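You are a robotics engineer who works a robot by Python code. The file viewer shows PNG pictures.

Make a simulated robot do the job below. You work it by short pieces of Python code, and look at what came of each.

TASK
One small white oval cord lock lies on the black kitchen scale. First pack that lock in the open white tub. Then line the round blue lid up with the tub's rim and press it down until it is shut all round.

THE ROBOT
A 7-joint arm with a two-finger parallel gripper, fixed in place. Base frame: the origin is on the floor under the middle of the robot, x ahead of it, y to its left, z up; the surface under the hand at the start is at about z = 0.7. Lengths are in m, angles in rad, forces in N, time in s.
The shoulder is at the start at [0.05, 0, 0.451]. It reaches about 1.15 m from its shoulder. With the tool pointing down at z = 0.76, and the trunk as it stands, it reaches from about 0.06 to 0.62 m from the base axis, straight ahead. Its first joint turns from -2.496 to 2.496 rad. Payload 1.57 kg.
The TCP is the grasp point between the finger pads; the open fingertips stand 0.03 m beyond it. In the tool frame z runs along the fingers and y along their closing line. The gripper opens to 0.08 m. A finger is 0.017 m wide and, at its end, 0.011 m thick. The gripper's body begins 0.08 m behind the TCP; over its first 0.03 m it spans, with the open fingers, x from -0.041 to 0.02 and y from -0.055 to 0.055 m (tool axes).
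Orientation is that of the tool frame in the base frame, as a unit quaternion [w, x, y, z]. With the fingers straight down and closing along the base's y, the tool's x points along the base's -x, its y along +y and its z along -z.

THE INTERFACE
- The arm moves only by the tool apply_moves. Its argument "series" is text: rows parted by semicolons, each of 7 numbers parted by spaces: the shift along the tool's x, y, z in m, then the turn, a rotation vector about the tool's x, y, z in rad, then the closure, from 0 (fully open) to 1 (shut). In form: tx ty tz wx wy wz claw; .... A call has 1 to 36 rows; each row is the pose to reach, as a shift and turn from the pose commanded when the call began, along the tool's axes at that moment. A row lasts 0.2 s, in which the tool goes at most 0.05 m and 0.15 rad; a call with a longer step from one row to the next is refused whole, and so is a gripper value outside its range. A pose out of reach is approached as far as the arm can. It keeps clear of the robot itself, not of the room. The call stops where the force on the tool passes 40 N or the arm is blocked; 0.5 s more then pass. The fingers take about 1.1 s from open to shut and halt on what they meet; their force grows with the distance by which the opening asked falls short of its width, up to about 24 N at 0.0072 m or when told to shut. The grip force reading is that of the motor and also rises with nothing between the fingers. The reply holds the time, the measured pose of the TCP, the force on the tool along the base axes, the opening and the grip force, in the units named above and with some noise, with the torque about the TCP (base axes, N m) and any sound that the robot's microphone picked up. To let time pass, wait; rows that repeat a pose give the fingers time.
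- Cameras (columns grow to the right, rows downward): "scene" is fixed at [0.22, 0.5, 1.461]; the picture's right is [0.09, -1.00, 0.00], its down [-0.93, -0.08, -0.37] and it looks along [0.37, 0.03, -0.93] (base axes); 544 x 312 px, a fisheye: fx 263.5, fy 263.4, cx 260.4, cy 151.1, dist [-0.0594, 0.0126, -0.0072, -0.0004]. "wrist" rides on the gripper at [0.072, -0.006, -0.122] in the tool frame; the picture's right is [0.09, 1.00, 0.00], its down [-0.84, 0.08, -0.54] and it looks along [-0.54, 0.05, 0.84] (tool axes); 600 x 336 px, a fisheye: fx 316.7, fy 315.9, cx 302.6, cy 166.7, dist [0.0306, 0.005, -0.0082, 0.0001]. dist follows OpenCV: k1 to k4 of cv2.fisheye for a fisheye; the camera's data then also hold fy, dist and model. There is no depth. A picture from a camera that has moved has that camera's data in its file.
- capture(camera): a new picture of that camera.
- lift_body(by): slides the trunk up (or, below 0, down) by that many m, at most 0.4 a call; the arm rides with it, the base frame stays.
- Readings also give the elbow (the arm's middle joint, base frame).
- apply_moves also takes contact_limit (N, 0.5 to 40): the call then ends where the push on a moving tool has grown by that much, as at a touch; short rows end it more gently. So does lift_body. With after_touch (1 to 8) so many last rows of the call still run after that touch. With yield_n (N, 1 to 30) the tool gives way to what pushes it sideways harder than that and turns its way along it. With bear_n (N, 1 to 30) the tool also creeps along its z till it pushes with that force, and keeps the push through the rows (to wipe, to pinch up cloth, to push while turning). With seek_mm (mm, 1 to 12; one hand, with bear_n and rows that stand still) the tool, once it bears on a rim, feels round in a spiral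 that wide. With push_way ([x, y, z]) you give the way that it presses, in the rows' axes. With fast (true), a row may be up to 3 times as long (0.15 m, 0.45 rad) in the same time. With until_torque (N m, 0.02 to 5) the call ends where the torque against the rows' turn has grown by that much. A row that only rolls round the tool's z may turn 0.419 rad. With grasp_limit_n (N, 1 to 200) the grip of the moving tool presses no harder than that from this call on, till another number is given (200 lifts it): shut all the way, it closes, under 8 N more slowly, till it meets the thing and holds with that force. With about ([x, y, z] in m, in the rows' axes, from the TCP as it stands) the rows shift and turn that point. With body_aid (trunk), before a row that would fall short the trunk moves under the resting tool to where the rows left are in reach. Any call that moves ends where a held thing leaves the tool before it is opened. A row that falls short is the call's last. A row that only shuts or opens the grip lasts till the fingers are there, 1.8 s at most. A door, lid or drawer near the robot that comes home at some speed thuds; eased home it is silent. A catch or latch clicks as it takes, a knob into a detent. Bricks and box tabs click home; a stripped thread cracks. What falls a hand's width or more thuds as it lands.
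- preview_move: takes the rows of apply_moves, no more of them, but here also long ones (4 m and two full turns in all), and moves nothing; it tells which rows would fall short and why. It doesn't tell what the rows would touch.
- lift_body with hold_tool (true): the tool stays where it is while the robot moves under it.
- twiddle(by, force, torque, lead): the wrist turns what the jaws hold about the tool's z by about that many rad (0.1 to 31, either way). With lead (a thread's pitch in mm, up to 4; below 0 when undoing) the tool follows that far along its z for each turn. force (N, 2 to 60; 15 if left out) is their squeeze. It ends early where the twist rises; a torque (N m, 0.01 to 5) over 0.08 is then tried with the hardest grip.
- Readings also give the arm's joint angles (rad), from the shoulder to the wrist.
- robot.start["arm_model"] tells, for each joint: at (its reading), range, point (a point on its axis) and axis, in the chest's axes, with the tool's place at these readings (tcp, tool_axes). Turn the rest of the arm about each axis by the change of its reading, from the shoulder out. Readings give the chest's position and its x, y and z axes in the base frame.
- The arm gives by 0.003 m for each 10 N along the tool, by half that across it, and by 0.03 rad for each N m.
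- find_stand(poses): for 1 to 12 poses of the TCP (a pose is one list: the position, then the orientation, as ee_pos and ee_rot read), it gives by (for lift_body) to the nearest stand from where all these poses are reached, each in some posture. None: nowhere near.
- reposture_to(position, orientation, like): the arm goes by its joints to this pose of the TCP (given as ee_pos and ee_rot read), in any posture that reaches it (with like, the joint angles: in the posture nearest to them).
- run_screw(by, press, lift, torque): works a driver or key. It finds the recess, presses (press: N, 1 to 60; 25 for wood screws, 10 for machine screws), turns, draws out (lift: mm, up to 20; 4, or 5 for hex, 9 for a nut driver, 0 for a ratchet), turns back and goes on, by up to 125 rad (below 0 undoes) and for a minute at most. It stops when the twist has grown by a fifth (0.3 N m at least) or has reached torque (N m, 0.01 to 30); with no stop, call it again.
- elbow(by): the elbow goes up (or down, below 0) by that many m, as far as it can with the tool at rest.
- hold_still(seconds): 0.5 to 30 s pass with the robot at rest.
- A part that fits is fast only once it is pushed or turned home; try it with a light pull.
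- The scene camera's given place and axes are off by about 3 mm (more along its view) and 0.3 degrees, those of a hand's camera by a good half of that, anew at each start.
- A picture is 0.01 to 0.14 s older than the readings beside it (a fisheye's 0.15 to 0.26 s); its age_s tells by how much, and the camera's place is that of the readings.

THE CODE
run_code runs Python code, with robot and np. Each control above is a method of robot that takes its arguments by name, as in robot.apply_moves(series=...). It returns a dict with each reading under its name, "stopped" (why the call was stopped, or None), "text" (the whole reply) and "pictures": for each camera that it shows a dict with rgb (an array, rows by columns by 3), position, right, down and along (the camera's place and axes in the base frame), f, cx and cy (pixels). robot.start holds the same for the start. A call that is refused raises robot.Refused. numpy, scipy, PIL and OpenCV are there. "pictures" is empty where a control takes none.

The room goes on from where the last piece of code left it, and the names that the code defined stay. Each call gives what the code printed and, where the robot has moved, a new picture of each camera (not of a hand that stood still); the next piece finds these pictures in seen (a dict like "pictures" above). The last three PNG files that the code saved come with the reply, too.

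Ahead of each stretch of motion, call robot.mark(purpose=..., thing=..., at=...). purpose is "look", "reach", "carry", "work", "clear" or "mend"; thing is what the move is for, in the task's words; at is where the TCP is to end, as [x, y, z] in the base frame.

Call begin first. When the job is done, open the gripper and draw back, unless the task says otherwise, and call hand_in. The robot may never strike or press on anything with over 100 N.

Request:
begin()

```text
The code runs in /workdir/runs/start0.
t: 0.0
ee_pos: [0.5332, -0.0436, 0.7358]
ee_rot: [0.0, 0.001, 1.0, 0.0]
force: [0.1, 1.3, 0.1]
torque: [0.02, -0.02, -0.02]
finger_gap: 0.0801
grip_force: 0.0
joint angles: [0.417, 0.091, -0.194, 0.265, 0.379, 0.59, -0.227]
elbow: [0.3023, 0.009, 1.0104]
trunk travel left (down, up): [-0.171, 0.039]
chest position: [0.0006, 0.0017, 0.5345]
chest axes: [[1.0, 0.0, -0.0014], [0.0, 1.0, -0.0009], [0.0014, 0.0009, 1.0]]
at 0 s; pictures: scene, wrist
```

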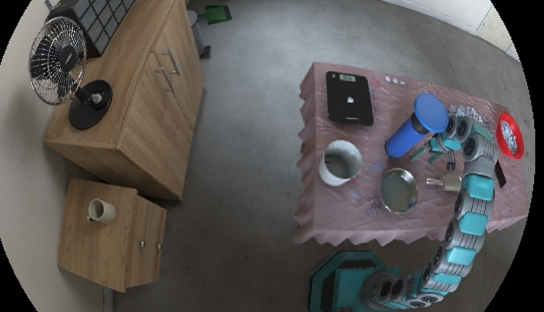

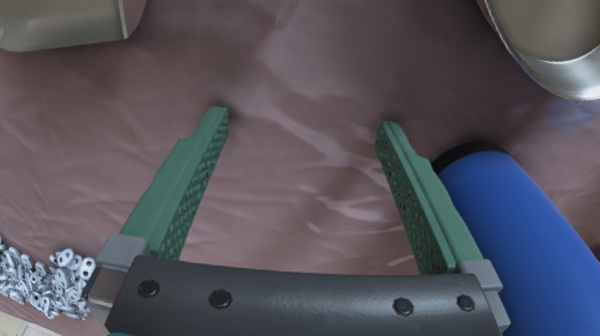

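```python
from PIL import Image
import cv2, json
print(robot.start.keys())
print(robot.start['arm_model'])
for k,p in robot.start['pictures'].items():
    print(k,{a:b for a,b in p.items() if a!='rgb'})
p=robot.start['pictures']['scene']
im=Image.fromarray(p['rgb'])
im.crop((290,50,544,250)).resize((254*6,200*6),Image.LANCZOS).save('s.png')
Image.fromarray(robot.start['pictures']['wrist']['rgb']).resize((1500,840),Image.LANCZOS).save('w.png')
```

```text
dict_keys(['stopped', 'text', 't', 'ee_pos', 'ee_rot', 'force', 'torque', 'finger_gap', 'grip_force', 'joint angles', 'elbow', 'trunk travel left (down, up)', 'chest position', 'chest axes', 'pictures', 'arm_model'])
{'at': [0.41644, 0.09146, -0.19303, 0.26477, 0.37909, 0.59062, -0.22672], 'range': [[-2.46091, 2.46091], [-0.41888, 0.64577], [-0.62832, 0.62832], [-0.29671, 0.64577], [-2.86234, 2.86234], [-0.68068, 0.68068], [-3.00197, 3.00197]], 'point': [[0.0494, -0.0004, -0.0847], [0.067, -0.0085, 0.1428], [0.1077, -0.0117, 0.2801], [0.2982, 0.0083, 0.478], [0.3669, -0.0076, 0.4925], [0.5313, -0.0455, 0.4184], [0.5314, -0.0454, 0.3584]], 'axis': [[0.0014, 0.0009, -1.0], [1.2137, 2.7435, 0.0041], [1.7614, -0.7784, -0.54], [1.1281, 3.5552, -1.445], [0.9542, -0.2209, 0.2015], [0.6758, 2.9229, 0.0038], [0.002, 0.0009, -1.0]], 'slides': [False, False, False, False, False, False, False], 'tcp': [0.5317, -0.0453, 0.2034], 'tool_axes': [[-1.0, 0.0005, -0.002], [0.0005, 1.0, 0.0009], [0.002, 0.0009, -1.0]]}
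scene {'position': array([0.22 , 0.5  , 1.461]), 'right': array([ 0.0864, -0.9963,  0.    ]), 'down': array([-0.9256, -0.0803, -0.3699]), 'along': array([ 0.3685,  0.032 , -0.9291]), 'f': 263.5, 'cx': 260.4, 'cy': 151.1, 'fy': 263.4, 'dist': array([-0.0594,  0.0126, -0.0072, -0.0004]), 'model': 'fisheye', 'age_s': 0.217}
wrist {'position': array([ 0.4617, -0.0504,  0.86  ]), 'right': array([-0.0905,  0.9959, -0.0015]), 'down': array([0.8372, 0.0768, 0.5414]), 'along': array([ 0.5393,  0.0477, -0.8408]), 'f': 316.7, 'cx': 302.6, 'cy': 166.7, 'fy': 315.9, 'dist': array([ 0.0306,  0.005 , -0.0082,  0.0001]), 'model': 'fisheye', 'age_s': 0.188}
at 0 s; pictures: s.png, w.png
```

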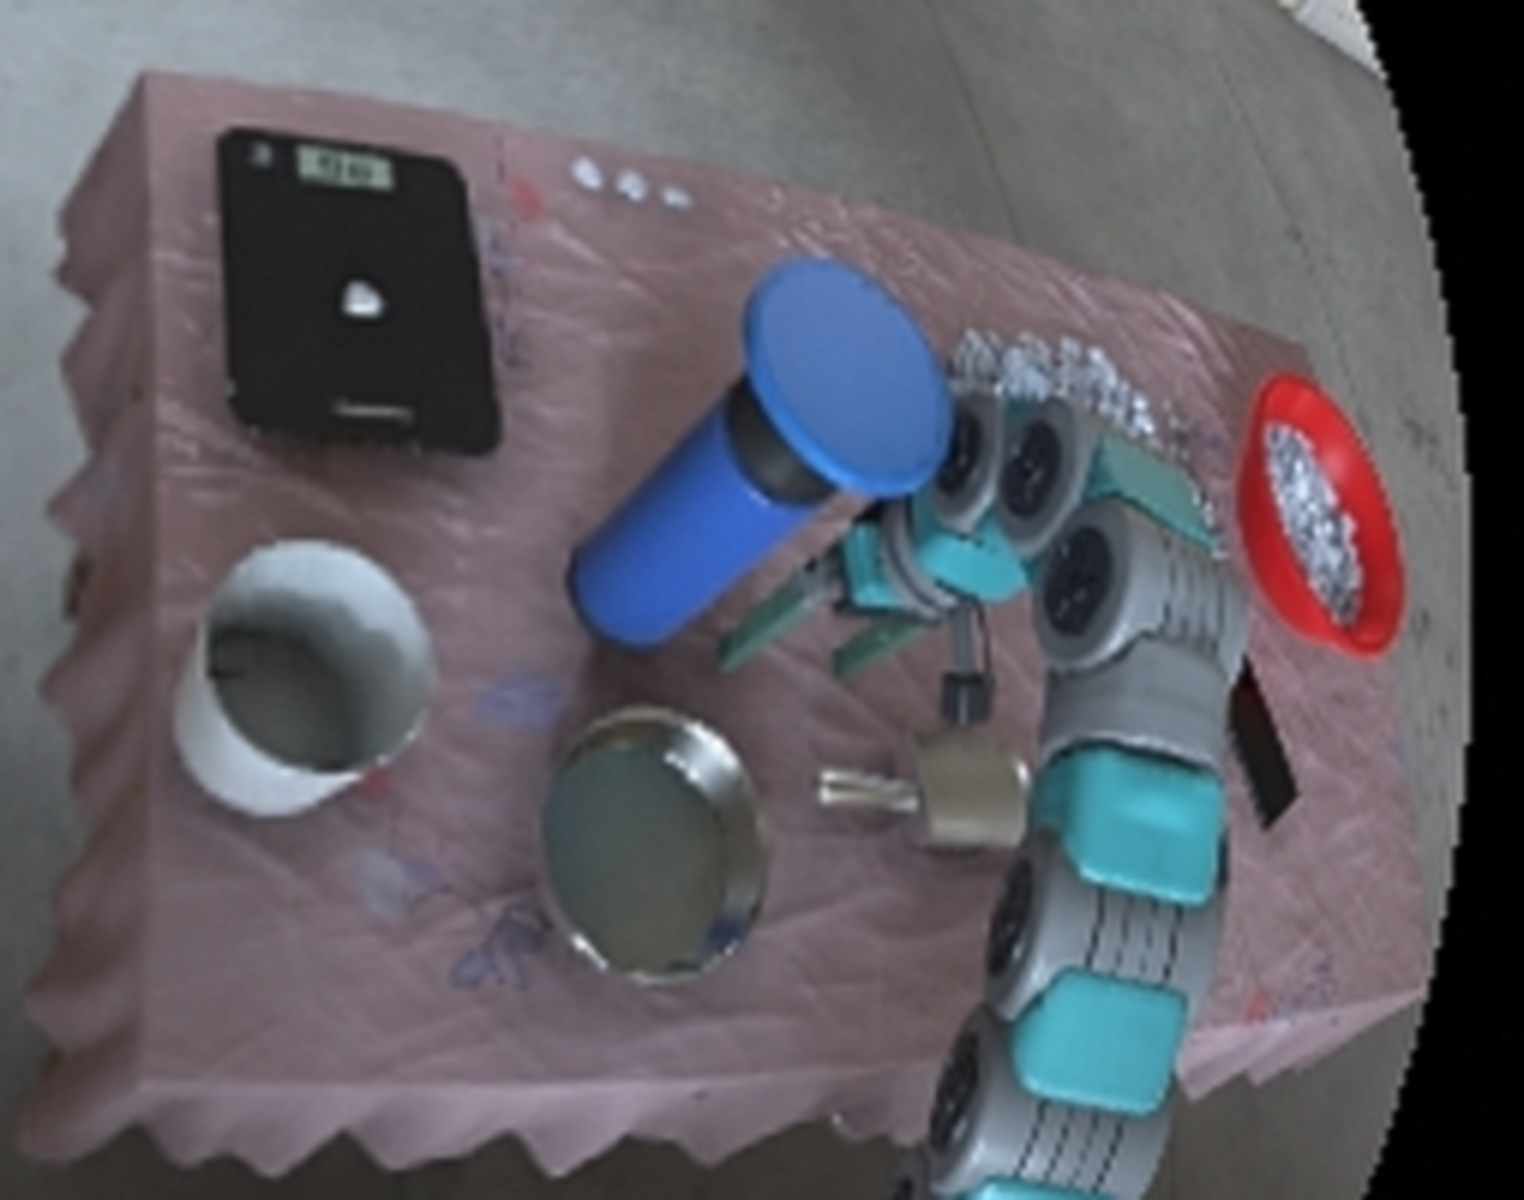

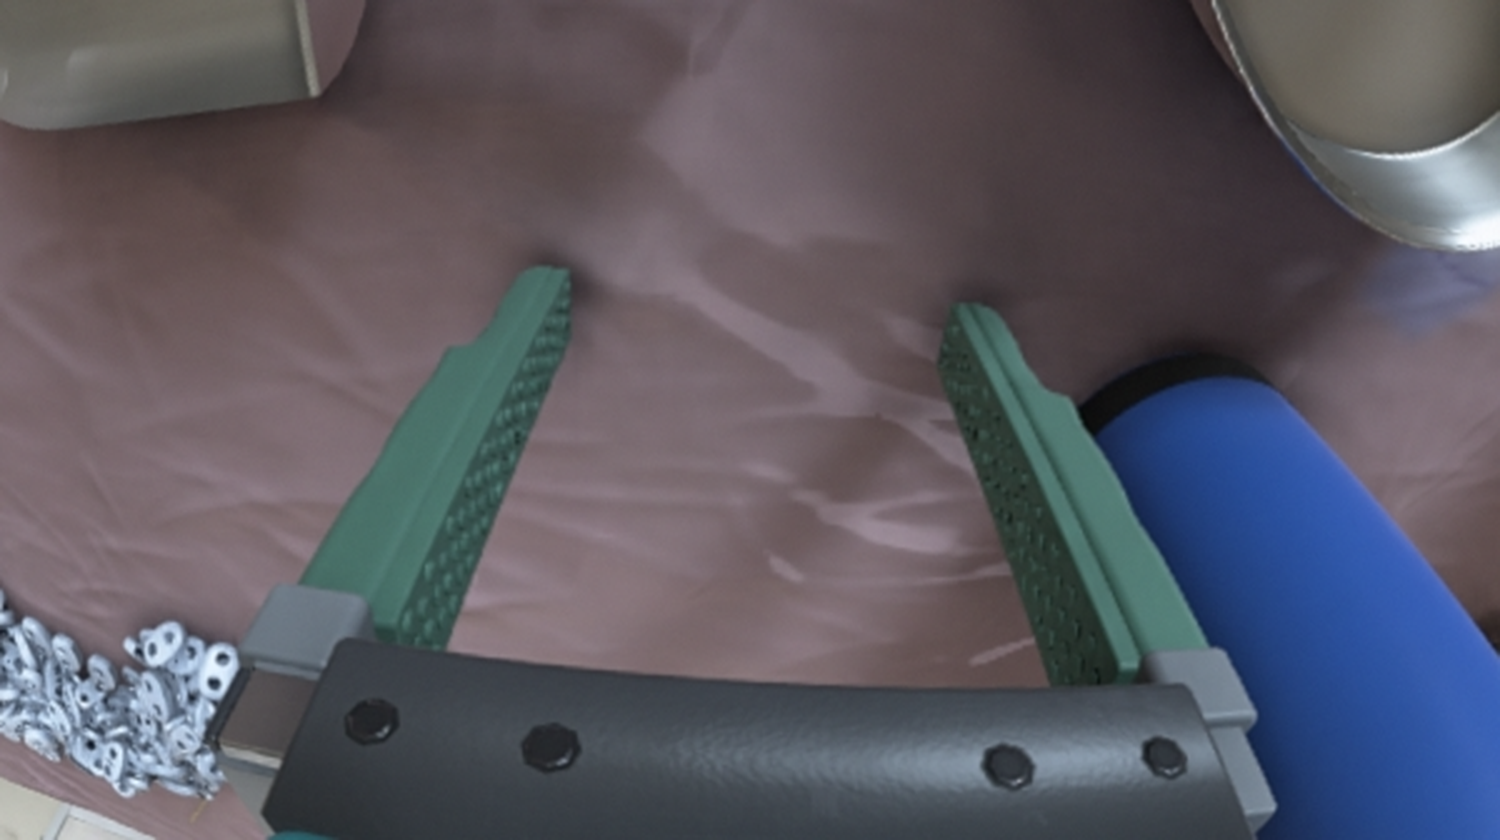

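```python
from scipy.spatial.transform import Rotation as Rot
from scipy.optimize import least_squares
def KD(p):
    return np.array([[p['f'],0,p['cx']],[0,p['fy'],p['cy']],[0,0,1.]]), np.array(p['dist'],float)
def Rc(p):
    M=np.array([p['right'],p['down'],p['along']]).T
    u,s,vt=np.linalg.svd(M); return u@vt
def ray(p,u,v):
    xd=(u-p['cx'])/p['f']; yd=(v-p['cy'])/p['fy']; td=np.hypot(xd,yd); k=p['dist']; t=td
    for i in range(20):
        f=t*(1+k[0]*t**2+k[1]*t**4+k[2]*t**6+k[3]*t**8)-td
        t-=f/(1+3*k[0]*t**2+5*k[1]*t**4+7*k[2]*t**6+9*k[3]*t**8)
    s=np.sin(t)/max(td,1e-9)
    return Rc(p)@np.array([xd*s,yd*s,np.cos(t)])
def hit(p,u,v,z):
    d=ray(p,u,v); o=np.array(p['position']); return o+d*(z-o[2])/d[2]
def proj(p,X):
    X=np.atleast_2d(X); c=(X-np.array(p['position']))@Rc(p)
    r=np.hypot(c[:,0],c[:,1]); t=np.arctan2(r,c[:,2]); k=p['dist']
    td=t*(1+k[0]*t**2+k[1]*t**4+k[2]*t**6+k[3]*t**8)
    return np.stack([p['cx']+p['f']*td*c[:,0]/np.maximum(r,1e-12),p['cy']+p['fy']*td*c[:,1]/np.maximum(r,1e-12)],1)
def avg(cam,n=8):
    L=[robot.capture(camera=cam)['pictures'][cam] for i in range(n)]
    p=dict(L[-1]); p['rgb']=np.mean([l['rgb'].astype(float) for l in L],0)
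    for k in ['position','right','down','along']: p[k]=np.mean([l[k] for l in L],0)
    return p
def crop(p,box,s,name,curves=(),gamma=1.0,grid=True):
    x0,y0,x1,y1=box
    a=np.clip(255*(np.clip(p['rgb'],0,255)/255.)**gamma,0,255).astype(np.uint8)
    im=np.array(Image.fromarray(a).crop(box).resize(((x1-x0)*s,(y1-y0)*s),Image.BICUBIC))
    for c in curves:
        uv=proj(p,c) if np.atleast_2d(c).shape[1]==3 else np.atleast_2d(c)
        for u,v in uv:
            cv2.circle(im,(int(round((u+.5-x0)*s-.5)),int(round((v+.5-y0)*s-.5))),1,(255,255,0),-1)
    if grid:
        st=10 if s>=6 else (20 if s>=3 else 50)
        for u in range((x0//st+1)*st,x1,st):
            X=int((u+.5-x0)*s); cv2.line(im,(X,0),(X,8),(0,255,0),1); cv2.putText(im,str(u),(X-12,20),0,0.4,(0,255,0),1)
        for v in range((y0//st+1)*st,y1,st):
            Y=int((v+.5-y0)*s); cv2.line(im,(0,Y),(8,Y),(0,255,0),1); cv2.putText(im,str(v),(10,Y+4),0,0.4,(0,255,0),1)
    Image.fromarray(im).save(name)
S0=avg('scene',12); W0=avg('wrist',8)
r=robot.capture(camera='scene'); print(r['text'])
crop(S0,(310,130,375,195),14,'a.png')
crop(S0,(378,85,468,175),12,'b.png')
crop(S0,(320,65,385,130),14,'c.png',gamma=0.7)
```

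```text
taken
at 0 s; pictures: a.png, b.png, c.png
```

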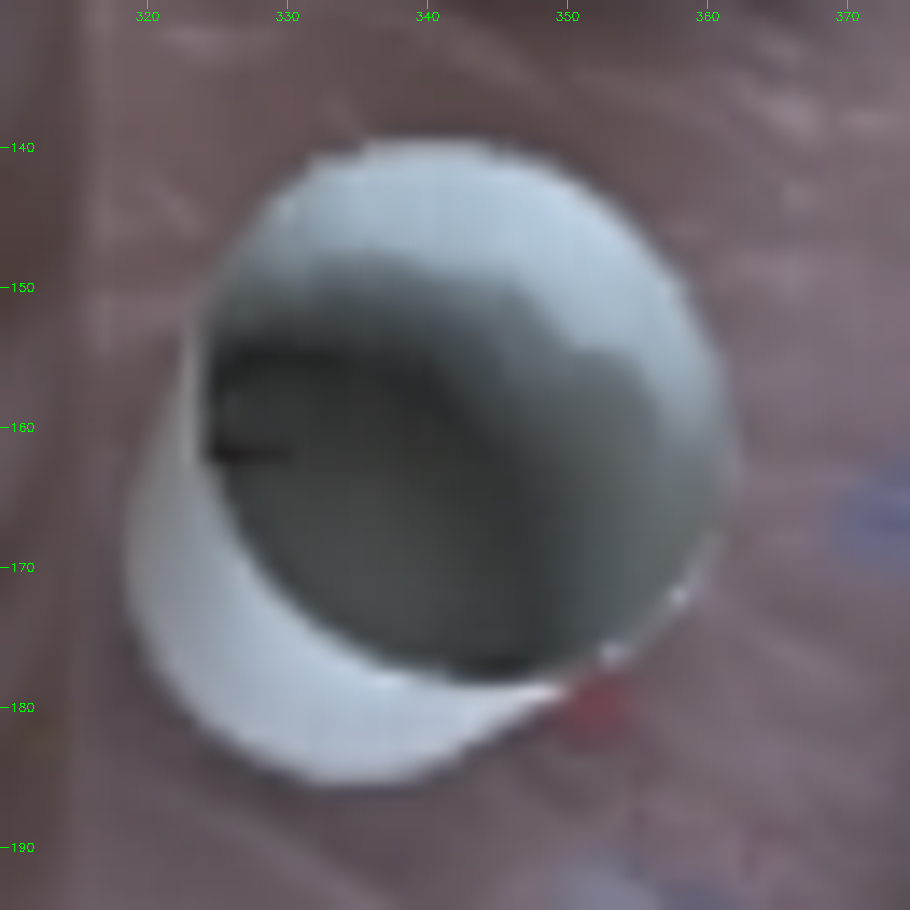

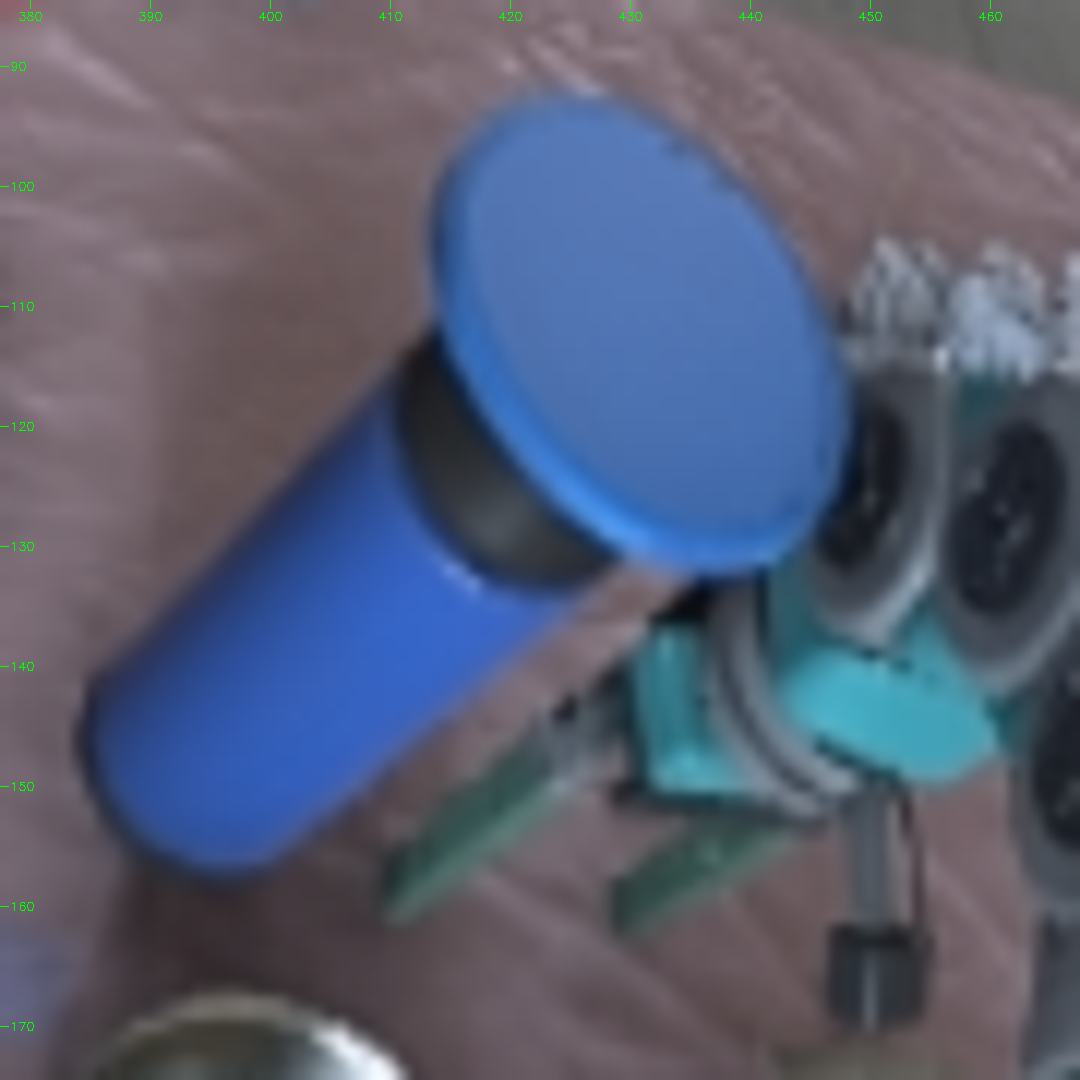

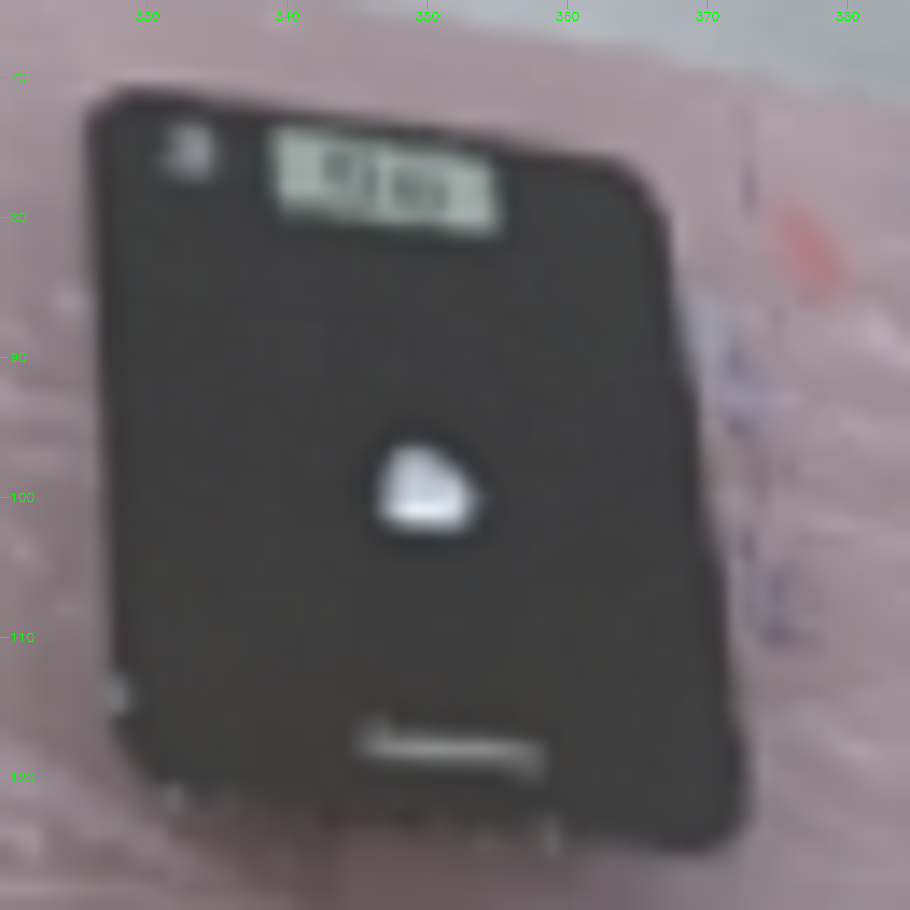

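```python
def px(pts,box,s): return np.array([[box[0]+(a+.5)/s-.5,box[1]+(b+.5)/s-.5] for a,b in pts])
def fitc(p,uv,z):
    P=np.array([hit(p,u,v,z) for u,v in uv])[:,:2]
    r=least_squares(lambda q:np.linalg.norm(P-q[:2],axis=1)-q[2],[*P.mean(0),0.04])
    return np.round(r.x,4),round(float(np.std(r.fun)),4)
def circ(c,r,z,n=72):
    t=np.linspace(0,2*np.pi,n,endpoint=False); return np.stack([c[0]+r*np.cos(t),c[1]+r*np.sin(t),np.full(n,z)],1)
rim=px([(430,137),(520,152),(600,198),(680,285),(725,380),(742,460),(722,550),(685,605),(615,665),(183,350),(205,285),(255,215),(315,160)],(310,130),14)
base=px([(125,560),(135,640),(180,710),(250,762),(340,787),(420,778)],(310,130),14)
for z in [0.70]: print('base',fitc(S0,base,z))
for z in [0.76,0.78,0.8,0.82]: print('rim',z,fitc(S0,rim,z))
bb=px([(75,740),(88,800),(130,850),(190,880),(240,882),(88,690)],(378,85),12)
print('bottle base',fitc(S0,bb,0.70))
wb=px([(1080,405),(1120,375),(1160,358),(1200,353),(1240,362),(1270,382)],(0,0),2.5)
for z in (0.69,0.70,0.71):print('bottle base wrist',z,fitc(W0,wb,z),fitc(S0,bb,z))
lid=px([(570,95),(650,115),(730,175),(800,265),(845,360),(850,440),(820,510),(720,540),(620,490),(530,390),(470,270),(470,170),(510,115)],(378,85),12)
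for z in [0.88,0.9,0.92,0.94,0.96]: print('lid',z,fitc(S0,lid,z))
for z in (0.72,0.73): print('lock',hit(S0,349.8,99.6,z))
for u,v in [(326,71),(366,76),(373,125),(328,121)]: print(hit(S0,u,v,0.72))
print('table',[hit(S0,u,v,0.70).round(3) for u,v in [(314,62),(314,230),(507,106),(528,215)]])
dish=px([(650,705),(730,745),(770,850),(740,940),(660,985),(580,945),(542,850),(570,760)],(290,50),6)
print('dish',fitc(S0,dish,0.73))
print(proj(S0,[[0.5332,-0.0436+0.045,0.706],[0.5332,-0.0436-0.045,0.706]]))
```

```text
base (array([0.4772, 0.2927, 0.0501]), 0.0004)
rim 0.76 (array([0.4939, 0.2803, 0.0629]), 0.0009)
rim 0.78 (array([0.4861, 0.2866, 0.0611]), 0.0009)
rim 0.8 (array([0.4783, 0.2929, 0.0593]), 0.0008)
rim 0.82 (array([0.4704, 0.2991, 0.0575]), 0.0008)
bottle base (array([0.5735, 0.0667, 0.0383]), 0.0007)
bottle base wrist 0.69 (array([0.5818, 0.0802, 0.0426]), 0.0002) (array([0.5781, 0.061 , 0.0388]), 0.0008)
bottle base wrist 0.7 (array([0.5747, 0.0725, 0.0401]), 0.0002) (array([0.5735, 0.0667, 0.0383]), 0.0007)
bottle base wrist 0.71 (array([0.5677, 0.0648, 0.0376]), 0.0002) (array([0.5688, 0.0724, 0.0378]), 0.0007)
lid 0.88 (array([ 0.6349, -0.0108,  0.0673]), 0.0014)
lid 0.9 (array([0.6206, 0.0068, 0.065 ]), 0.0013)
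lid 0.92 (array([0.6063, 0.0244, 0.0627]), 0.0013)
lid 0.94 (array([0.5921, 0.042 , 0.0604]), 0.0012)
lid 0.96 (array([0.5778, 0.0596, 0.058 ]), 0.0012)
lock [0.73526421 0.22926074 0.72      ]
lock [0.72831058 0.23291444 0.73      ]
[0.85308965 0.31108873 0.72      ]
[0.85788    0.14881444 0.72      ]
[0.64315177 0.14953234 0.72      ]
[0.63890743 0.31390545 0.72      ]
table [array([0.91 , 0.352, 0.7  ]), array([0.289, 0.349, 0.7  ]), array([ 0.928, -0.881,  0.7  ]), array([ 0.286, -0.891,  0.7  ])]
dish (array([0.4149, 0.0705, 0.0758]), 0.0023)
[[410.09329692 159.49794222]
 [428.89710705 161.15509111]]
at 0 s; pictures: none, as the robot has not moved
```

```python
am=robot.start['arm_model']; ch=np.array(robot.start['chest position'])
P=np.array(am['point'])+ch
print(P.round(4)); print([np.linalg.norm(a).round(3) for a in am['axis']])
crop(S0,(340,90,544,312),5,'a.png',curves=[P,circ((0.573,0.067),0.058,0.967)])
print(proj(S0,P))
def Rtool(zdir,ydir):
    z=np.array(zdir,float); z/=np.linalg.norm(z); y=np.array(ydir,float); y-=z*(y@z); y/=np.linalg.norm(y)
    return np.stack([np.cross(y,z),y,z],1)
def q_of(R):
    q=Rot.from_matrix(R).as_quat(); return [float(q[3]),float(q[0]),float(q[1]),float(q[2])]
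def R_of(q): return Rot.from_quat([q[1],q[2],q[3],q[0]]).as_matrix()
cur={'p':np.array(robot.start['ee_pos']),'R':R_of(robot.start['ee_rot'])}
def rows(poses):
    out=[]
    for p,R,c in poses:
        t=cur['R'].T@(np.array(p)-cur['p']); w=Rot.from_matrix(cur['R'].T@R).as_rotvec()
        out.append(' '.join('%.5f'%x for x in [*t,*w,c]))
    return '; '.join(out)
def tilt(az,t):
    az=np.radians(az); t=np.radians(t)
    return Rtool([np.sin(t)*np.cos(az),np.sin(t)*np.sin(az),-np.cos(t)],[-np.sin(az),np.cos(az),0])
for az in (18,0,-20):
  for t in (15,25,35,45):
    R=tilt(az,t); p=np.array([0.733,0.23,0.728])-0.03*R[:,2]
    print(az,t,robot.find_stand(poses=[[*map(float,p),*q_of(R)]])['text'])
R=tilt(0,35); p=np.array([0.733,0.23,0.728])-0.03*R[:,2]
r=robot.preview_move(series=rows([((0.42,-0.04,0.88),cur['R'],0),((0.42,0.27,0.9),cur['R'],0),(p,R,0)])); print(r)
```

```text
[[ 0.05    0.0013  0.4498]
 [ 0.0676 -0.0068  0.6773]
 [ 0.1083 -0.01    0.8146]
 [ 0.2988  0.01    1.0125]
 [ 0.3675 -0.0059  1.027 ]
 [ 0.5319 -0.0438  0.9529]
 [ 0.532  -0.0437  0.8929]]
[np.float64(1.0), np.float64(3.0), np.float64(2.0), np.float64(4.0), np.float64(1.0), np.float64(3.0), np.float64(1.0)]
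[[378.5080426  291.02073021]
 [408.01726286 292.62562059]
 [432.53427166 283.46379589]
 [473.3514187  207.99518901]
 [478.02485029 178.30388945]
 [459.80888144 131.08847595]
 [448.9110029  139.50039141]]
18 15 by: None
18 25 by: 0.0
18 35 by: 0.0
18 45 by: 0.0
0 15 by: None
0 25 by: 0.0
0 35 by: 0.0
0 45 by: 0.0
-20 15 by: None
-20 25 by: 0.0
-20 35 by: 0.0
-20 45 by: 0.0
{'stopped': None, 'text': 'would fall short: row 1, 2, 3 (row 1: joint 6 at its end (1 is at the shoulder); short by 0.046 m and 0.0 rad; another posture of the arm reaches the last pose; with body_aid the robot looks for a place from which the rows are in reach)', 'would fall short': 'row 1, 2, 3 (row 1: joint 6 at its end (1 is at the shoulder); short by 0.046 m and 0.0 rad; another posture of the arm reaches the last pose; with body_aid the robot looks for a place from which the rows are in reach)', 'pictures': {}}
at 0 s; pictures: scene, wrist, a.png
```

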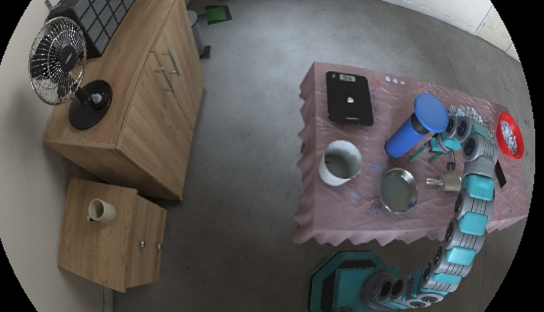

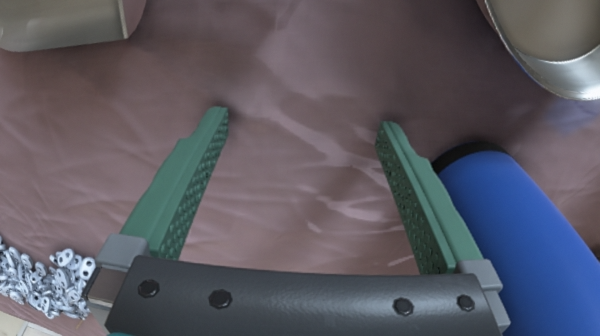

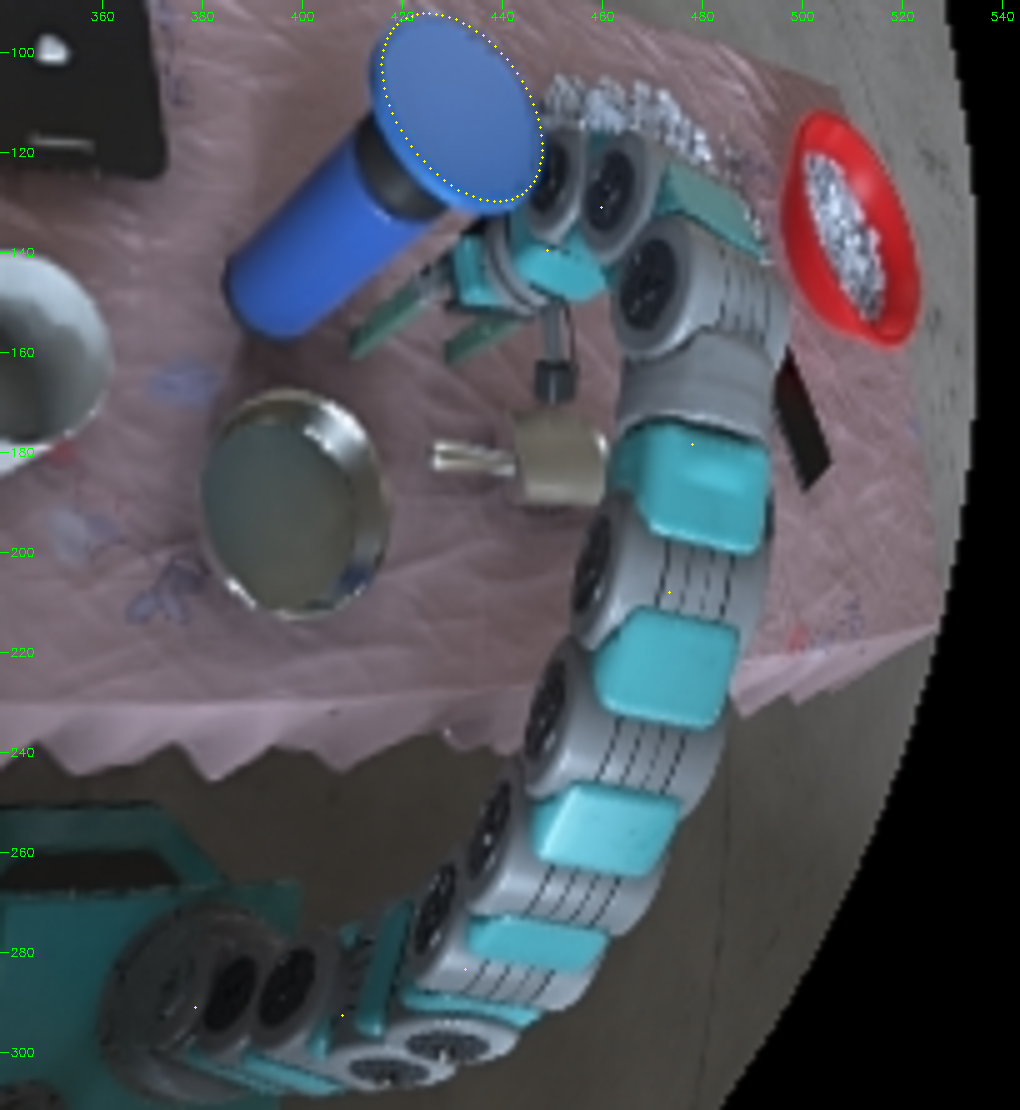

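```python
def rx(a): c,s=np.cos(a),np.sin(a); return np.array([[1,0,0],[0,c,-s],[0,s,c]])
def ry(a): c,s=np.cos(a),np.sin(a); return np.array([[c,0,s],[0,1,0],[-s,0,c]])
def rz(a): c,s=np.cos(a),np.sin(a); return np.array([[c,-s,0],[s,c,0],[0,0,1]])
def fk(q,dz=0.0,s3=1):
    p=np.array([0.05,0.0,0.4498+dz]); R=rz(-q[0]); pts=[p.copy()]
    def go(L):
        nonlocal p; p=p+R[:,2]*L; pts.append(p.copy())
    go(0.085)
    for i in range(3): R=R@ry(q[1]); go(0.072)
    for i in range(2): R=R@rx(s3*q[2]); go(0.072)
    for i in range(4): R=R@ry(q[3]); go(0.072)
    R=R@rz(q[4]); go(0.063)
    for i in range(3): R=R@ry(q[5]); go(0.072 if i<2 else 0.06)
    R=R@rz(q[6]); go(0.156)
    return p,R,np.array(pts)
q0=np.array(am['at']); p,R,pts=fk(q0); print(p,R.round(3)); print(pts.round(4))
lo,hi=np.array(am['range']).T
def ik(p,R,qs,dz=0.0,w=0.003):
    def f(q):
        a,b,_=fk(q,dz); return np.r_[a-p,0.3*Rot.from_matrix(b@R.T).as_rotvec(),w*(q-qs)]
    r=least_squares(f,np.clip(qs,lo+1e-4,hi-1e-4),bounds=(lo,hi)); return r.x,np.linalg.norm(r.fun[:6])
BOT=np.array([0.573,0.068]); TUB=np.array([0.478,0.293])
def dcyl(P,c,r,z0,z1):
    a=np.linalg.norm(P[:,:2]-c,axis=1)-r; b=np.maximum(z0-P[:,2],P[:,2]-z1)
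    return np.where((a>0)|(b>0),np.hypot(np.maximum(a,0),np.maximum(b,0)),np.maximum(a,b))
def body(q,dz=0,gap=0.08):
    p,R,pts=fk(q,dz)
    A=np.concatenate([np.linspace(pts[i],pts[i+1],3) for i in range(len(pts)-2)]); ra=np.full(len(A),0.052)
    G=[(x,y,z) for x in (-0.041,0.02) for y in (-0.06,0,0.06) for z in (-0.08,-0.12)]; rg=[0.0]*len(G)
    G+=[(0.075,-0.006,-0.128)]; rg+=[0.028]
    F=[(0,s*(gap/2+0.006),z) for s in (-1,1) for z in np.linspace(-0.07,0.022,6)]; G+=F; rg+=[0.009]*len(F)
    return np.r_[A,p+np.array(G)@R.T],np.r_[ra,rg],len(A)
def clear(q,dz=0,gap=0.08,nof=False):
    P,r,n=body(q,dz,gap)
    if nof: P=P[:-12]; r=r[:-12]
    tb=np.linalg.norm(np.maximum(np.maximum(np.array([0.27,-0.9,0.55])-P,P-np.array([0.93,0.37,0.70])),0),axis=1)
    return dict(lid=round((dcyl(P,BOT,0.06,0.95,0.97)-r).min(),3),bot=round((dcyl(P,BOT,0.04,0.7,0.965)-r).min(),3),tub=round((dcyl(P,TUB,0.059,0.7,0.80)-r).min(),3),tab=round((tb-r).min(),3))
def fm(d): return ' '.join('%s %.3f'%kv for kv in d.items())
print(fm(clear(q0)))
for az in (18,0,-20,-35):
  for t in (25,30,35,45):
    R=tilt(az,t); p=np.array([0.733,0.23,0.728])-0.03*R[:,2]
    q,e=ik(p,R,np.array([-0.1,0.2,-0.15,0.2,0.3,0.5,-0.2])); print(az,t,q.round(2),round(e,4),fm(clear(q)))
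```

```text
[ 0.53282558 -0.0445785   0.73631539] [[-1.     0.     0.001]
 [ 0.     1.    -0.   ]
 [-0.001 -0.    -1.   ]]
[[ 0.05    0.      0.4498]
 [ 0.05    0.      0.5348]
 [ 0.056  -0.0027  0.6065]
 [ 0.068  -0.008   0.6773]
 [ 0.0858 -0.0158  0.7466]
 [ 0.1089 -0.011   0.8146]
 [ 0.1364  0.0065  0.8788]
 [ 0.1795  0.0161  0.9357]
 [ 0.2353  0.017   0.9813]
 [ 0.2998  0.0092  1.0123]
 [ 0.3685 -0.0066  1.0268]
 [ 0.4286 -0.0205  1.0394]
 [ 0.4936 -0.0355  1.0121]
 [ 0.5327 -0.0446  0.9523]
 [ 0.5327 -0.0446  0.8923]
 [ 0.5328 -0.0446  0.7363]]
lid 0.008 bot 0.013 tub 0.221 tab 0.005
18 25 [-0.07  0.23 -0.15  0.12  0.23  0.5   0.02] 0.0 lid -0.000 bot 0.019 tub 0.089 tab 0.026
18 30 [-0.06  0.19 -0.16  0.18  0.28  0.42 -0.02] 0.0 lid -0.003 bot 0.018 tub 0.081 tab 0.026
18 35 [-0.08  0.16 -0.16  0.24  0.32  0.36 -0.06] 0.0 lid -0.006 bot 0.014 tub 0.075 tab 0.026
18 45 [-0.15  0.12 -0.14  0.33  0.36  0.23 -0.15] 0.0 lid 0.001 bot 0.014 tub 0.069 tab 0.025
0 25 [-0.07  0.24 -0.18  0.09  0.11  0.53  0.4 ] 0.0 lid 0.032 bot 0.053 tub 0.061 tab 0.026
0 30 [-0.03  0.2  -0.22  0.15  0.17  0.46  0.4 ] 0.0 lid 0.039 bot 0.059 tub 0.049 tab 0.026
0 35 [-0.01  0.17 -0.26  0.2   0.23  0.39  0.39] 0.0 lid 0.045 bot 0.065 tub 0.039 tab 0.026
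0 45 [ 0.    0.12 -0.33  0.28  0.36  0.28  0.36] 0.0 lid 0.057 bot 0.069 tub 0.027 tab 0.025
-20 25 [-0.15  0.29 -0.18  0.02 -0.1   0.62  0.77] 0.0 lid 0.059 bot 0.079 tub 0.052 tab 0.023
-20 30 [-0.08  0.25 -0.24  0.07 -0.04  0.55  0.82] 0.0 lid 0.076 bot 0.097 tub 0.038 tab 0.026
-20 35 [-0.02  0.22 -0.29  0.12  0.    0.5   0.85] 0.0 lid 0.092 bot 0.107 tub 0.026 tab 0.026
-20 45 [ 0.08  0.16 -0.4   0.18  0.09  0.41  0.92] 0.0001 lid 0.114 bot 0.107 tub 0.012 tab 0.025
-35 25 [-0.5   0.35 -0.02 -0.05 -0.43  0.68  0.89] 0.0048 lid 0.091 bot 0.111 tub 0.040 tab 0.001
-35 30 [-0.21  0.33 -0.19 -0.03 -0.31  0.67  1.01] 0.0001 lid 0.092 bot 0.109 tub 0.051 tab 0.001
-35 35 [-0.12  0.3  -0.26  0.02 -0.26  0.62  1.09] 0.0001 lid 0.107 bot 0.125 tub 0.043 tab 0.021
-35 45 [-0.01  0.25 -0.37  0.08 -0.23  0.55  1.2 ] 0.0001 lid 0.139 bot 0.125 tub 0.033 tab 0.025
at 0 s; pictures: none, as the robot has not moved
```

```python
from scipy.interpolate import CubicSpline, PchipInterpolator
from scipy.spatial.transform import RotationSpline, Slerp
cur['c']=0.0; cur['q']=q0.copy(); cur['dz']=0.0
def path(way,vs=0.035,ws=0.11,nmin=2,ease=True):
    W=[(cur['p'],cur['R'],cur['c'])]+[(np.array(p,float),R,c) for p,R,c in way]
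    d=[max(np.linalg.norm(b[0]-a[0])/vs,Rot.from_matrix(a[1].T@b[1]).magnitude()/ws,0.3) for a,b in zip(W,W[1:])]
    s=np.r_[0,np.cumsum(d)]
    Ps=PchipInterpolator(s,[w[0] for w in W]); Cs=PchipInterpolator(s,[w[2] for w in W])
    Q=[Rot.from_matrix(w[1]).as_quat() for w in W]
    for i in range(1,len(Q)):
        if Q[i]@Q[i-1]<0: Q[i]=-Q[i]
    Qs=PchipInterpolator(s,Q)
    ss=np.linspace(0,s[-1],400); PP=Ps(ss); RR=Rot.from_quat(Qs(ss))
    dl=np.maximum(np.maximum(np.linalg.norm(np.diff(PP,axis=0),axis=1)/vs,(RR[:-1].inv()*RR[1:]).magnitude()/ws),1e-6)
    L=np.r_[0,np.cumsum(dl)]
    n=max(nmin,int(np.ceil(L[-1]+(2 if ease else 0))))
    v=np.ones(n)
    if ease and n>=4: v[0]=v[-1]=0.3; v[1]=v[-2]=0.7
    u=np.interp(np.cumsum(v)/v.sum()*L[-1],L,ss)
    return [(Ps(x),Rot.from_quat(Qs(x)).as_matrix(),float(np.clip(Cs(x),0,1))) for x in u]
def sim(poses,verbose=True,every=1):
    q=cur['q'].copy()
    for i,(p,R,c) in enumerate(poses):
        q,e=ik(p,R,q,cur['dz'])
        if verbose and (i%every==0 or i==len(poses)-1): print(i,np.round(p,3),q.round(2),'e%.4f'%e,fm(clear(q,cur['dz'],0.08*(1-c))))
    return q
def prev(poses): return robot.preview_move(series=rows(poses))['text']
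def upd(r,last=None):
    if last is not None and not r['stopped']: cur['p'],cur['R'],cur['c']=np.array(last[0]),last[1],last[2]
    else:
        cur['p'],cur['R']=np.array(r['ee_pos']),R_of(r['ee_rot'])
        if last is not None: cur['c']=last[2]
    cur['q']=np.array(r['joint angles']); cur['dz']=r['chest position'][2]-0.5345
def go(poses,**kw):
    r=robot.apply_moves(series=rows(poses),**kw); upd(r,poses[-1]); print(r['text'])
    print('err',(np.array(r['ee_pos'])-poses[-1][0]).round(4),Rot.from_matrix(R_of(r['ee_rot'])@poses[-1][1].T).as_rotvec().round(4),fm(clear(cur['q'],cur['dz'],r['finger_gap'])))
    return r
Rl=tilt(-10,28); LOCK=np.array([0.733,0.23,0.725])
pre=LOCK-0.11*Rl[:,2]; print(pre)
P1=path([((0.49,-0.055,0.785),tilt(0,5),0.1),((0.445,0.03,0.86),tilt(0,18),0.4),((0.47,0.17,0.885),tilt(0,24),0.45),((0.57,0.245,0.875),tilt(-6,27),0.45),(pre,Rl,0.45)])
sim(P1); print(prev(P1))
print(prev(P1+[(LOCK-0.03*Rl[:,2],Rl,0.45)]))
```

```text
[0.68214268 0.23896752 0.82212424]
0 [ 0.527 -0.047  0.742] [ 0.42  0.08 -0.19  0.27  0.38  0.59 -0.24] e0.0000 lid 0.013 bot 0.016 tub 0.224 tab 0.011
1 [ 0.512 -0.053  0.759] [ 0.42  0.07 -0.18  0.28  0.37  0.59 -0.26] e0.0000 lid 0.027 bot 0.025 tub 0.230 tab 0.028
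2 [ 0.49  -0.055  0.784] [ 0.43  0.04 -0.16  0.29  0.36  0.59 -0.29] e0.0000 lid 0.045 bot 0.040 tub 0.238 tab 0.053
3 [ 0.473 -0.044  0.81 ] [ 0.42  0.01 -0.15  0.3   0.37  0.58 -0.29] e0.0000 lid 0.037 bot 0.049 tub 0.231 tab 0.079
4 [ 0.459 -0.023  0.83 ] [ 0.4  -0.02 -0.16  0.31  0.4   0.58 -0.27] e0.0000 lid 0.044 bot 0.056 tub 0.213 tab 0.100
5 [0.449 0.004 0.848] [ 0.37 -0.04 -0.17  0.31  0.43  0.57 -0.24] e0.0000 lid 0.048 bot 0.066 tub 0.192 tab 0.118
6 [0.445 0.033 0.861] [ 0.34 -0.05 -0.19  0.31  0.48  0.57 -0.19] e0.0000 lid 0.057 bot 0.072 tub 0.168 tab 0.131
7 [0.447 0.065 0.87 ] [ 0.31 -0.06 -0.21  0.3   0.53  0.57 -0.13] e0.0000 lid 0.055 bot 0.072 tub 0.140 tab 0.140
8 [0.452 0.097 0.877] [ 0.29 -0.06 -0.24  0.29  0.57  0.58 -0.06] e0.0000 lid 0.056 bot 0.064 tub 0.114 tab 0.147
9 [0.458 0.129 0.882] [ 0.27 -0.05 -0.26  0.27  0.62  0.58  0.01] e0.0000 lid 0.048 bot 0.063 tub 0.089 tab 0.153
10 [0.467 0.161 0.885] [ 0.26 -0.04 -0.28  0.25  0.65  0.58  0.08] e0.0000 lid 0.046 bot 0.067 tub 0.070 tab 0.156
11 [0.482 0.19  0.884] [ 0.25 -0.03 -0.31  0.23  0.68  0.58  0.17] e0.0000 lid 0.048 bot 0.068 tub 0.058 tab 0.155
12 [0.505 0.214 0.883] [ 0.27  0.   -0.33  0.19  0.69  0.59  0.28] e0.0000 lid 0.049 bot 0.070 tub 0.054 tab 0.154
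13 [0.532 0.233 0.88 ] [ 0.29  0.04 -0.34  0.14  0.67  0.6   0.41] e0.0000 lid 0.054 bot 0.074 tub 0.053 tab 0.151
14 [0.563 0.244 0.876] [ 0.32  0.09 -0.35  0.08  0.62  0.62  0.54] e0.0000 lid 0.058 bot 0.078 tub 0.061 tab 0.138
15 [0.595 0.245 0.869] [ 0.32  0.14 -0.35  0.02  0.52  0.64  0.63] e0.0000 lid 0.058 bot 0.078 tub 0.079 tab 0.109
16 [0.625 0.244 0.855] [ 0.27  0.2  -0.34 -0.02  0.38  0.66  0.68] e0.0000 lid 0.063 bot 0.083 tub 0.100 tab 0.079
17 [0.654 0.242 0.839] [ 0.2   0.24 -0.32 -0.04  0.25  0.67  0.69] e0.0000 lid 0.068 bot 0.085 tub 0.089 tab 0.053
18 [0.674 0.24  0.827] [ 0.15  0.26 -0.31 -0.05  0.17  0.67  0.68] e0.0000 lid 0.072 bot 0.087 tub 0.079 tab 0.038
19 [0.682 0.239 0.822] [ 0.13  0.27 -0.3  -0.05  0.14  0.67  0.68] e0.0000 lid 0.071 bot 0.087 tub 0.076 tab 0.032
every row is in reach
every row is in reach
at 0 s; pictures: scene, wrist
```

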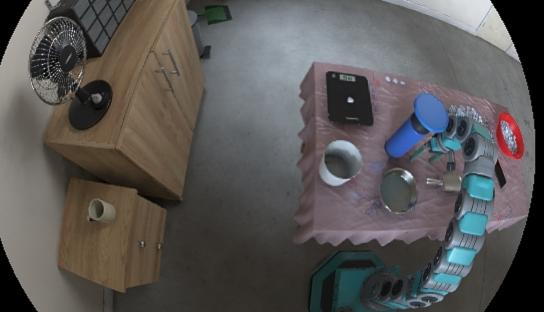

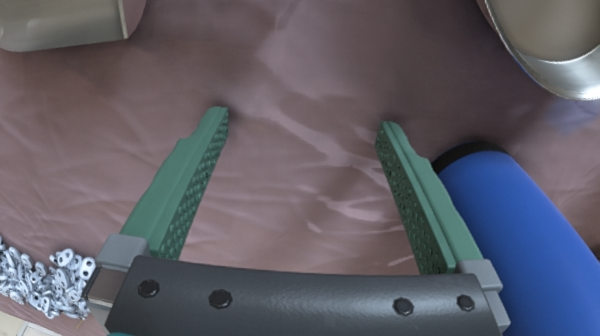

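```python
P1=path([((0.49,-0.055,0.785),tilt(0,5),0.1),((0.44,0.03,0.86),tilt(0,18),0.4),((0.46,0.16,0.885),tilt(0,24),0.45),((0.54,0.24,0.88),tilt(-4,28),0.45)])
print(prev(P1))
robot.mark(purpose='reach',thing='white cord lock on the scale',at=[0.72,0.232,0.755])
r=go(P1)
W1=avg('wrist',4); S1=avg('scene',6)
crop(W1,(0,0,600,336),2,'w.png'); crop(S1,(290,50,490,250),5,'s.png')
```

```text
every row is in reach
t: 4.8
ee_pos: [0.539, 0.2409, 0.883]
ee_rot: [0.24, 0.031, 0.97, -0.007]
force: [-0.1, 0.9, -0.1]
torque: [0.01, 0.0, -0.02]
finger_gap: 0.0439
grip_force: 0.1
joint angles: [-0.009, 0.07, -0.255, 0.166, 0.361, 0.572, 0.459]
elbow: [0.2098, 0.152, 1.0366]
joints allow a turn about the tool's z of: [2.443, -3.491]
trunk travel left (down, up): [-0.171, 0.039]
chest position: [0.0009, 0.0016, 0.5357]
chest axes: [[1.0, 0.0, -0.0009], [0.0, 1.0, -0.0021], [0.0009, 0.0021, 1.0]]
err [-0.001   0.0009  0.003 ] [0.0015 0.0035 0.0062] lid 0.058 bot 0.078 tub 0.058 tab 0.144
at 5 s; pictures: scene, wrist, w.png, s.png
```

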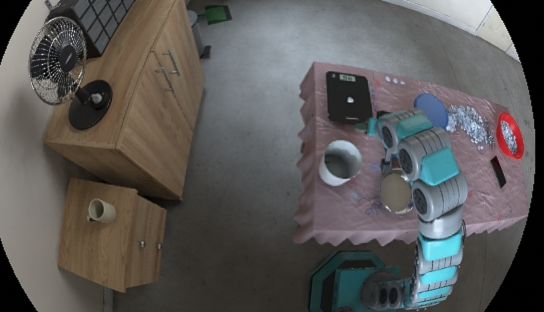

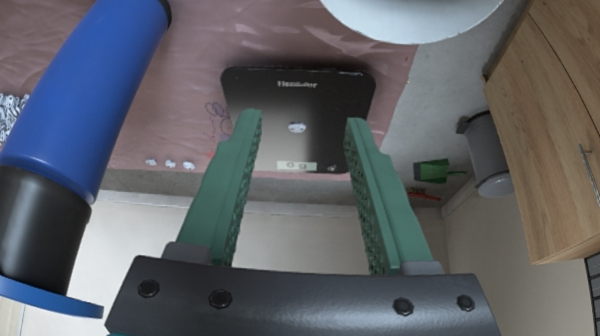

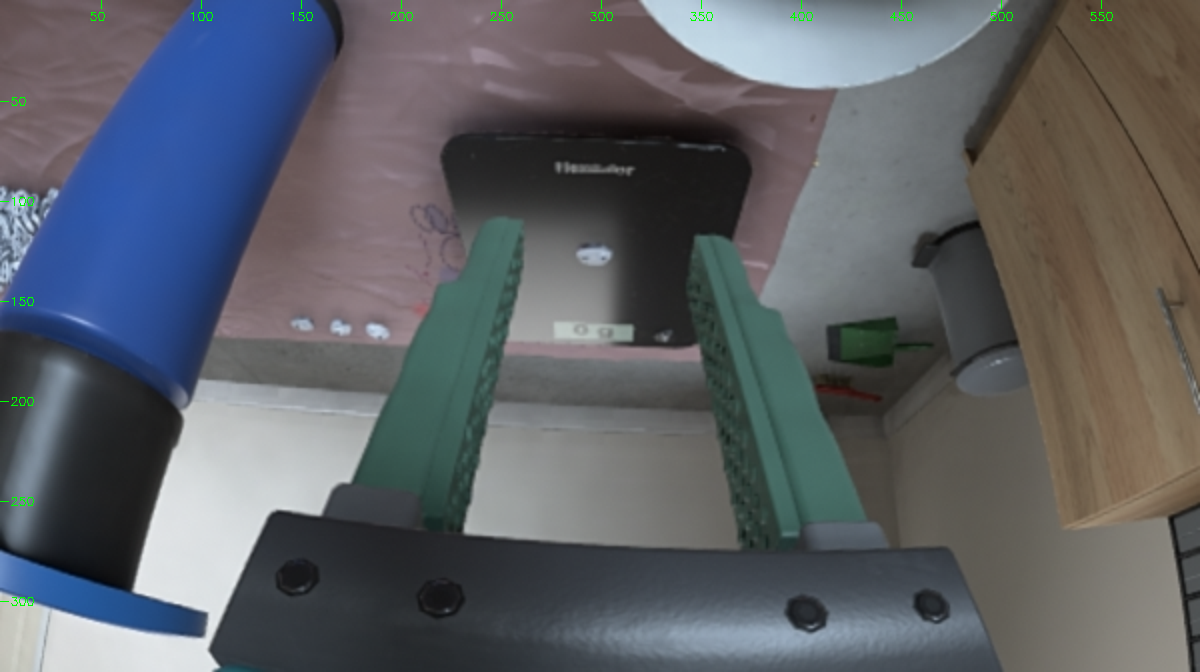

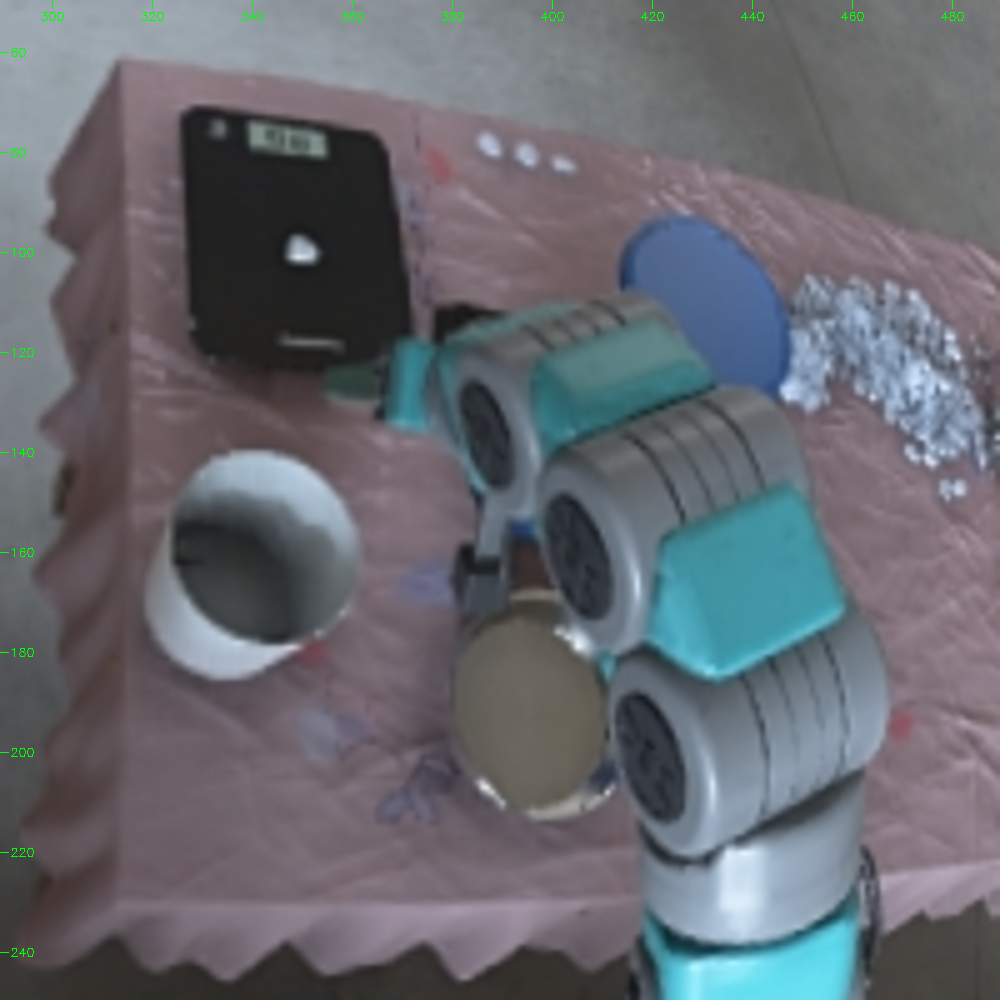

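```python
def tri(obs):
    A=np.zeros((3,3)); b=np.zeros(3)
    for p,u,v in obs:
        d=ray(p,u,v); M=np.eye(3)-np.outer(d,d); A+=M; b+=M@np.array(p['position'])
    X=np.linalg.solve(A,b); return X.round(4),[ (proj(p,X)[0]-[u,v]).round(1) for p,u,v in obs]
print(W1['position'])
print(tri([(S0,349.8,99.6),(W1,296.5,126.8)]))
print('display',tri([(S0,347,77.3),(W1,296.5,165.3)]))
print('logo',tri([(S0,351.7,117.9),(W1,297,84)]))
crop(W1,(0,240,130,336),9,'a.png',curves=[circ(BOT,0.06,0.967),circ(BOT,0.06,0.957)])
crop(W1,(270,105,325,150),16,'b.png')
crop(W1,(300,0,520,70),6,'c.png',curves=[circ(TUB,0.059,0.80,200)])
```

```text
[0.4183 0.241  0.9597]
(array([0.7325, 0.23  , 0.7252]), [array([ 0.3, -0.2]), array([ 0.8, -0.6])])
display (array([0.8355, 0.2298, 0.7216]), [array([ 0.2, -0.1]), array([ 0.5, -0.4])])
logo (array([0.6588, 0.2297, 0.7241]), [array([ 0.1, -0.1]), array([ 0.3, -0.3])])
at 5 s; pictures: a.png, b.png, c.png
```

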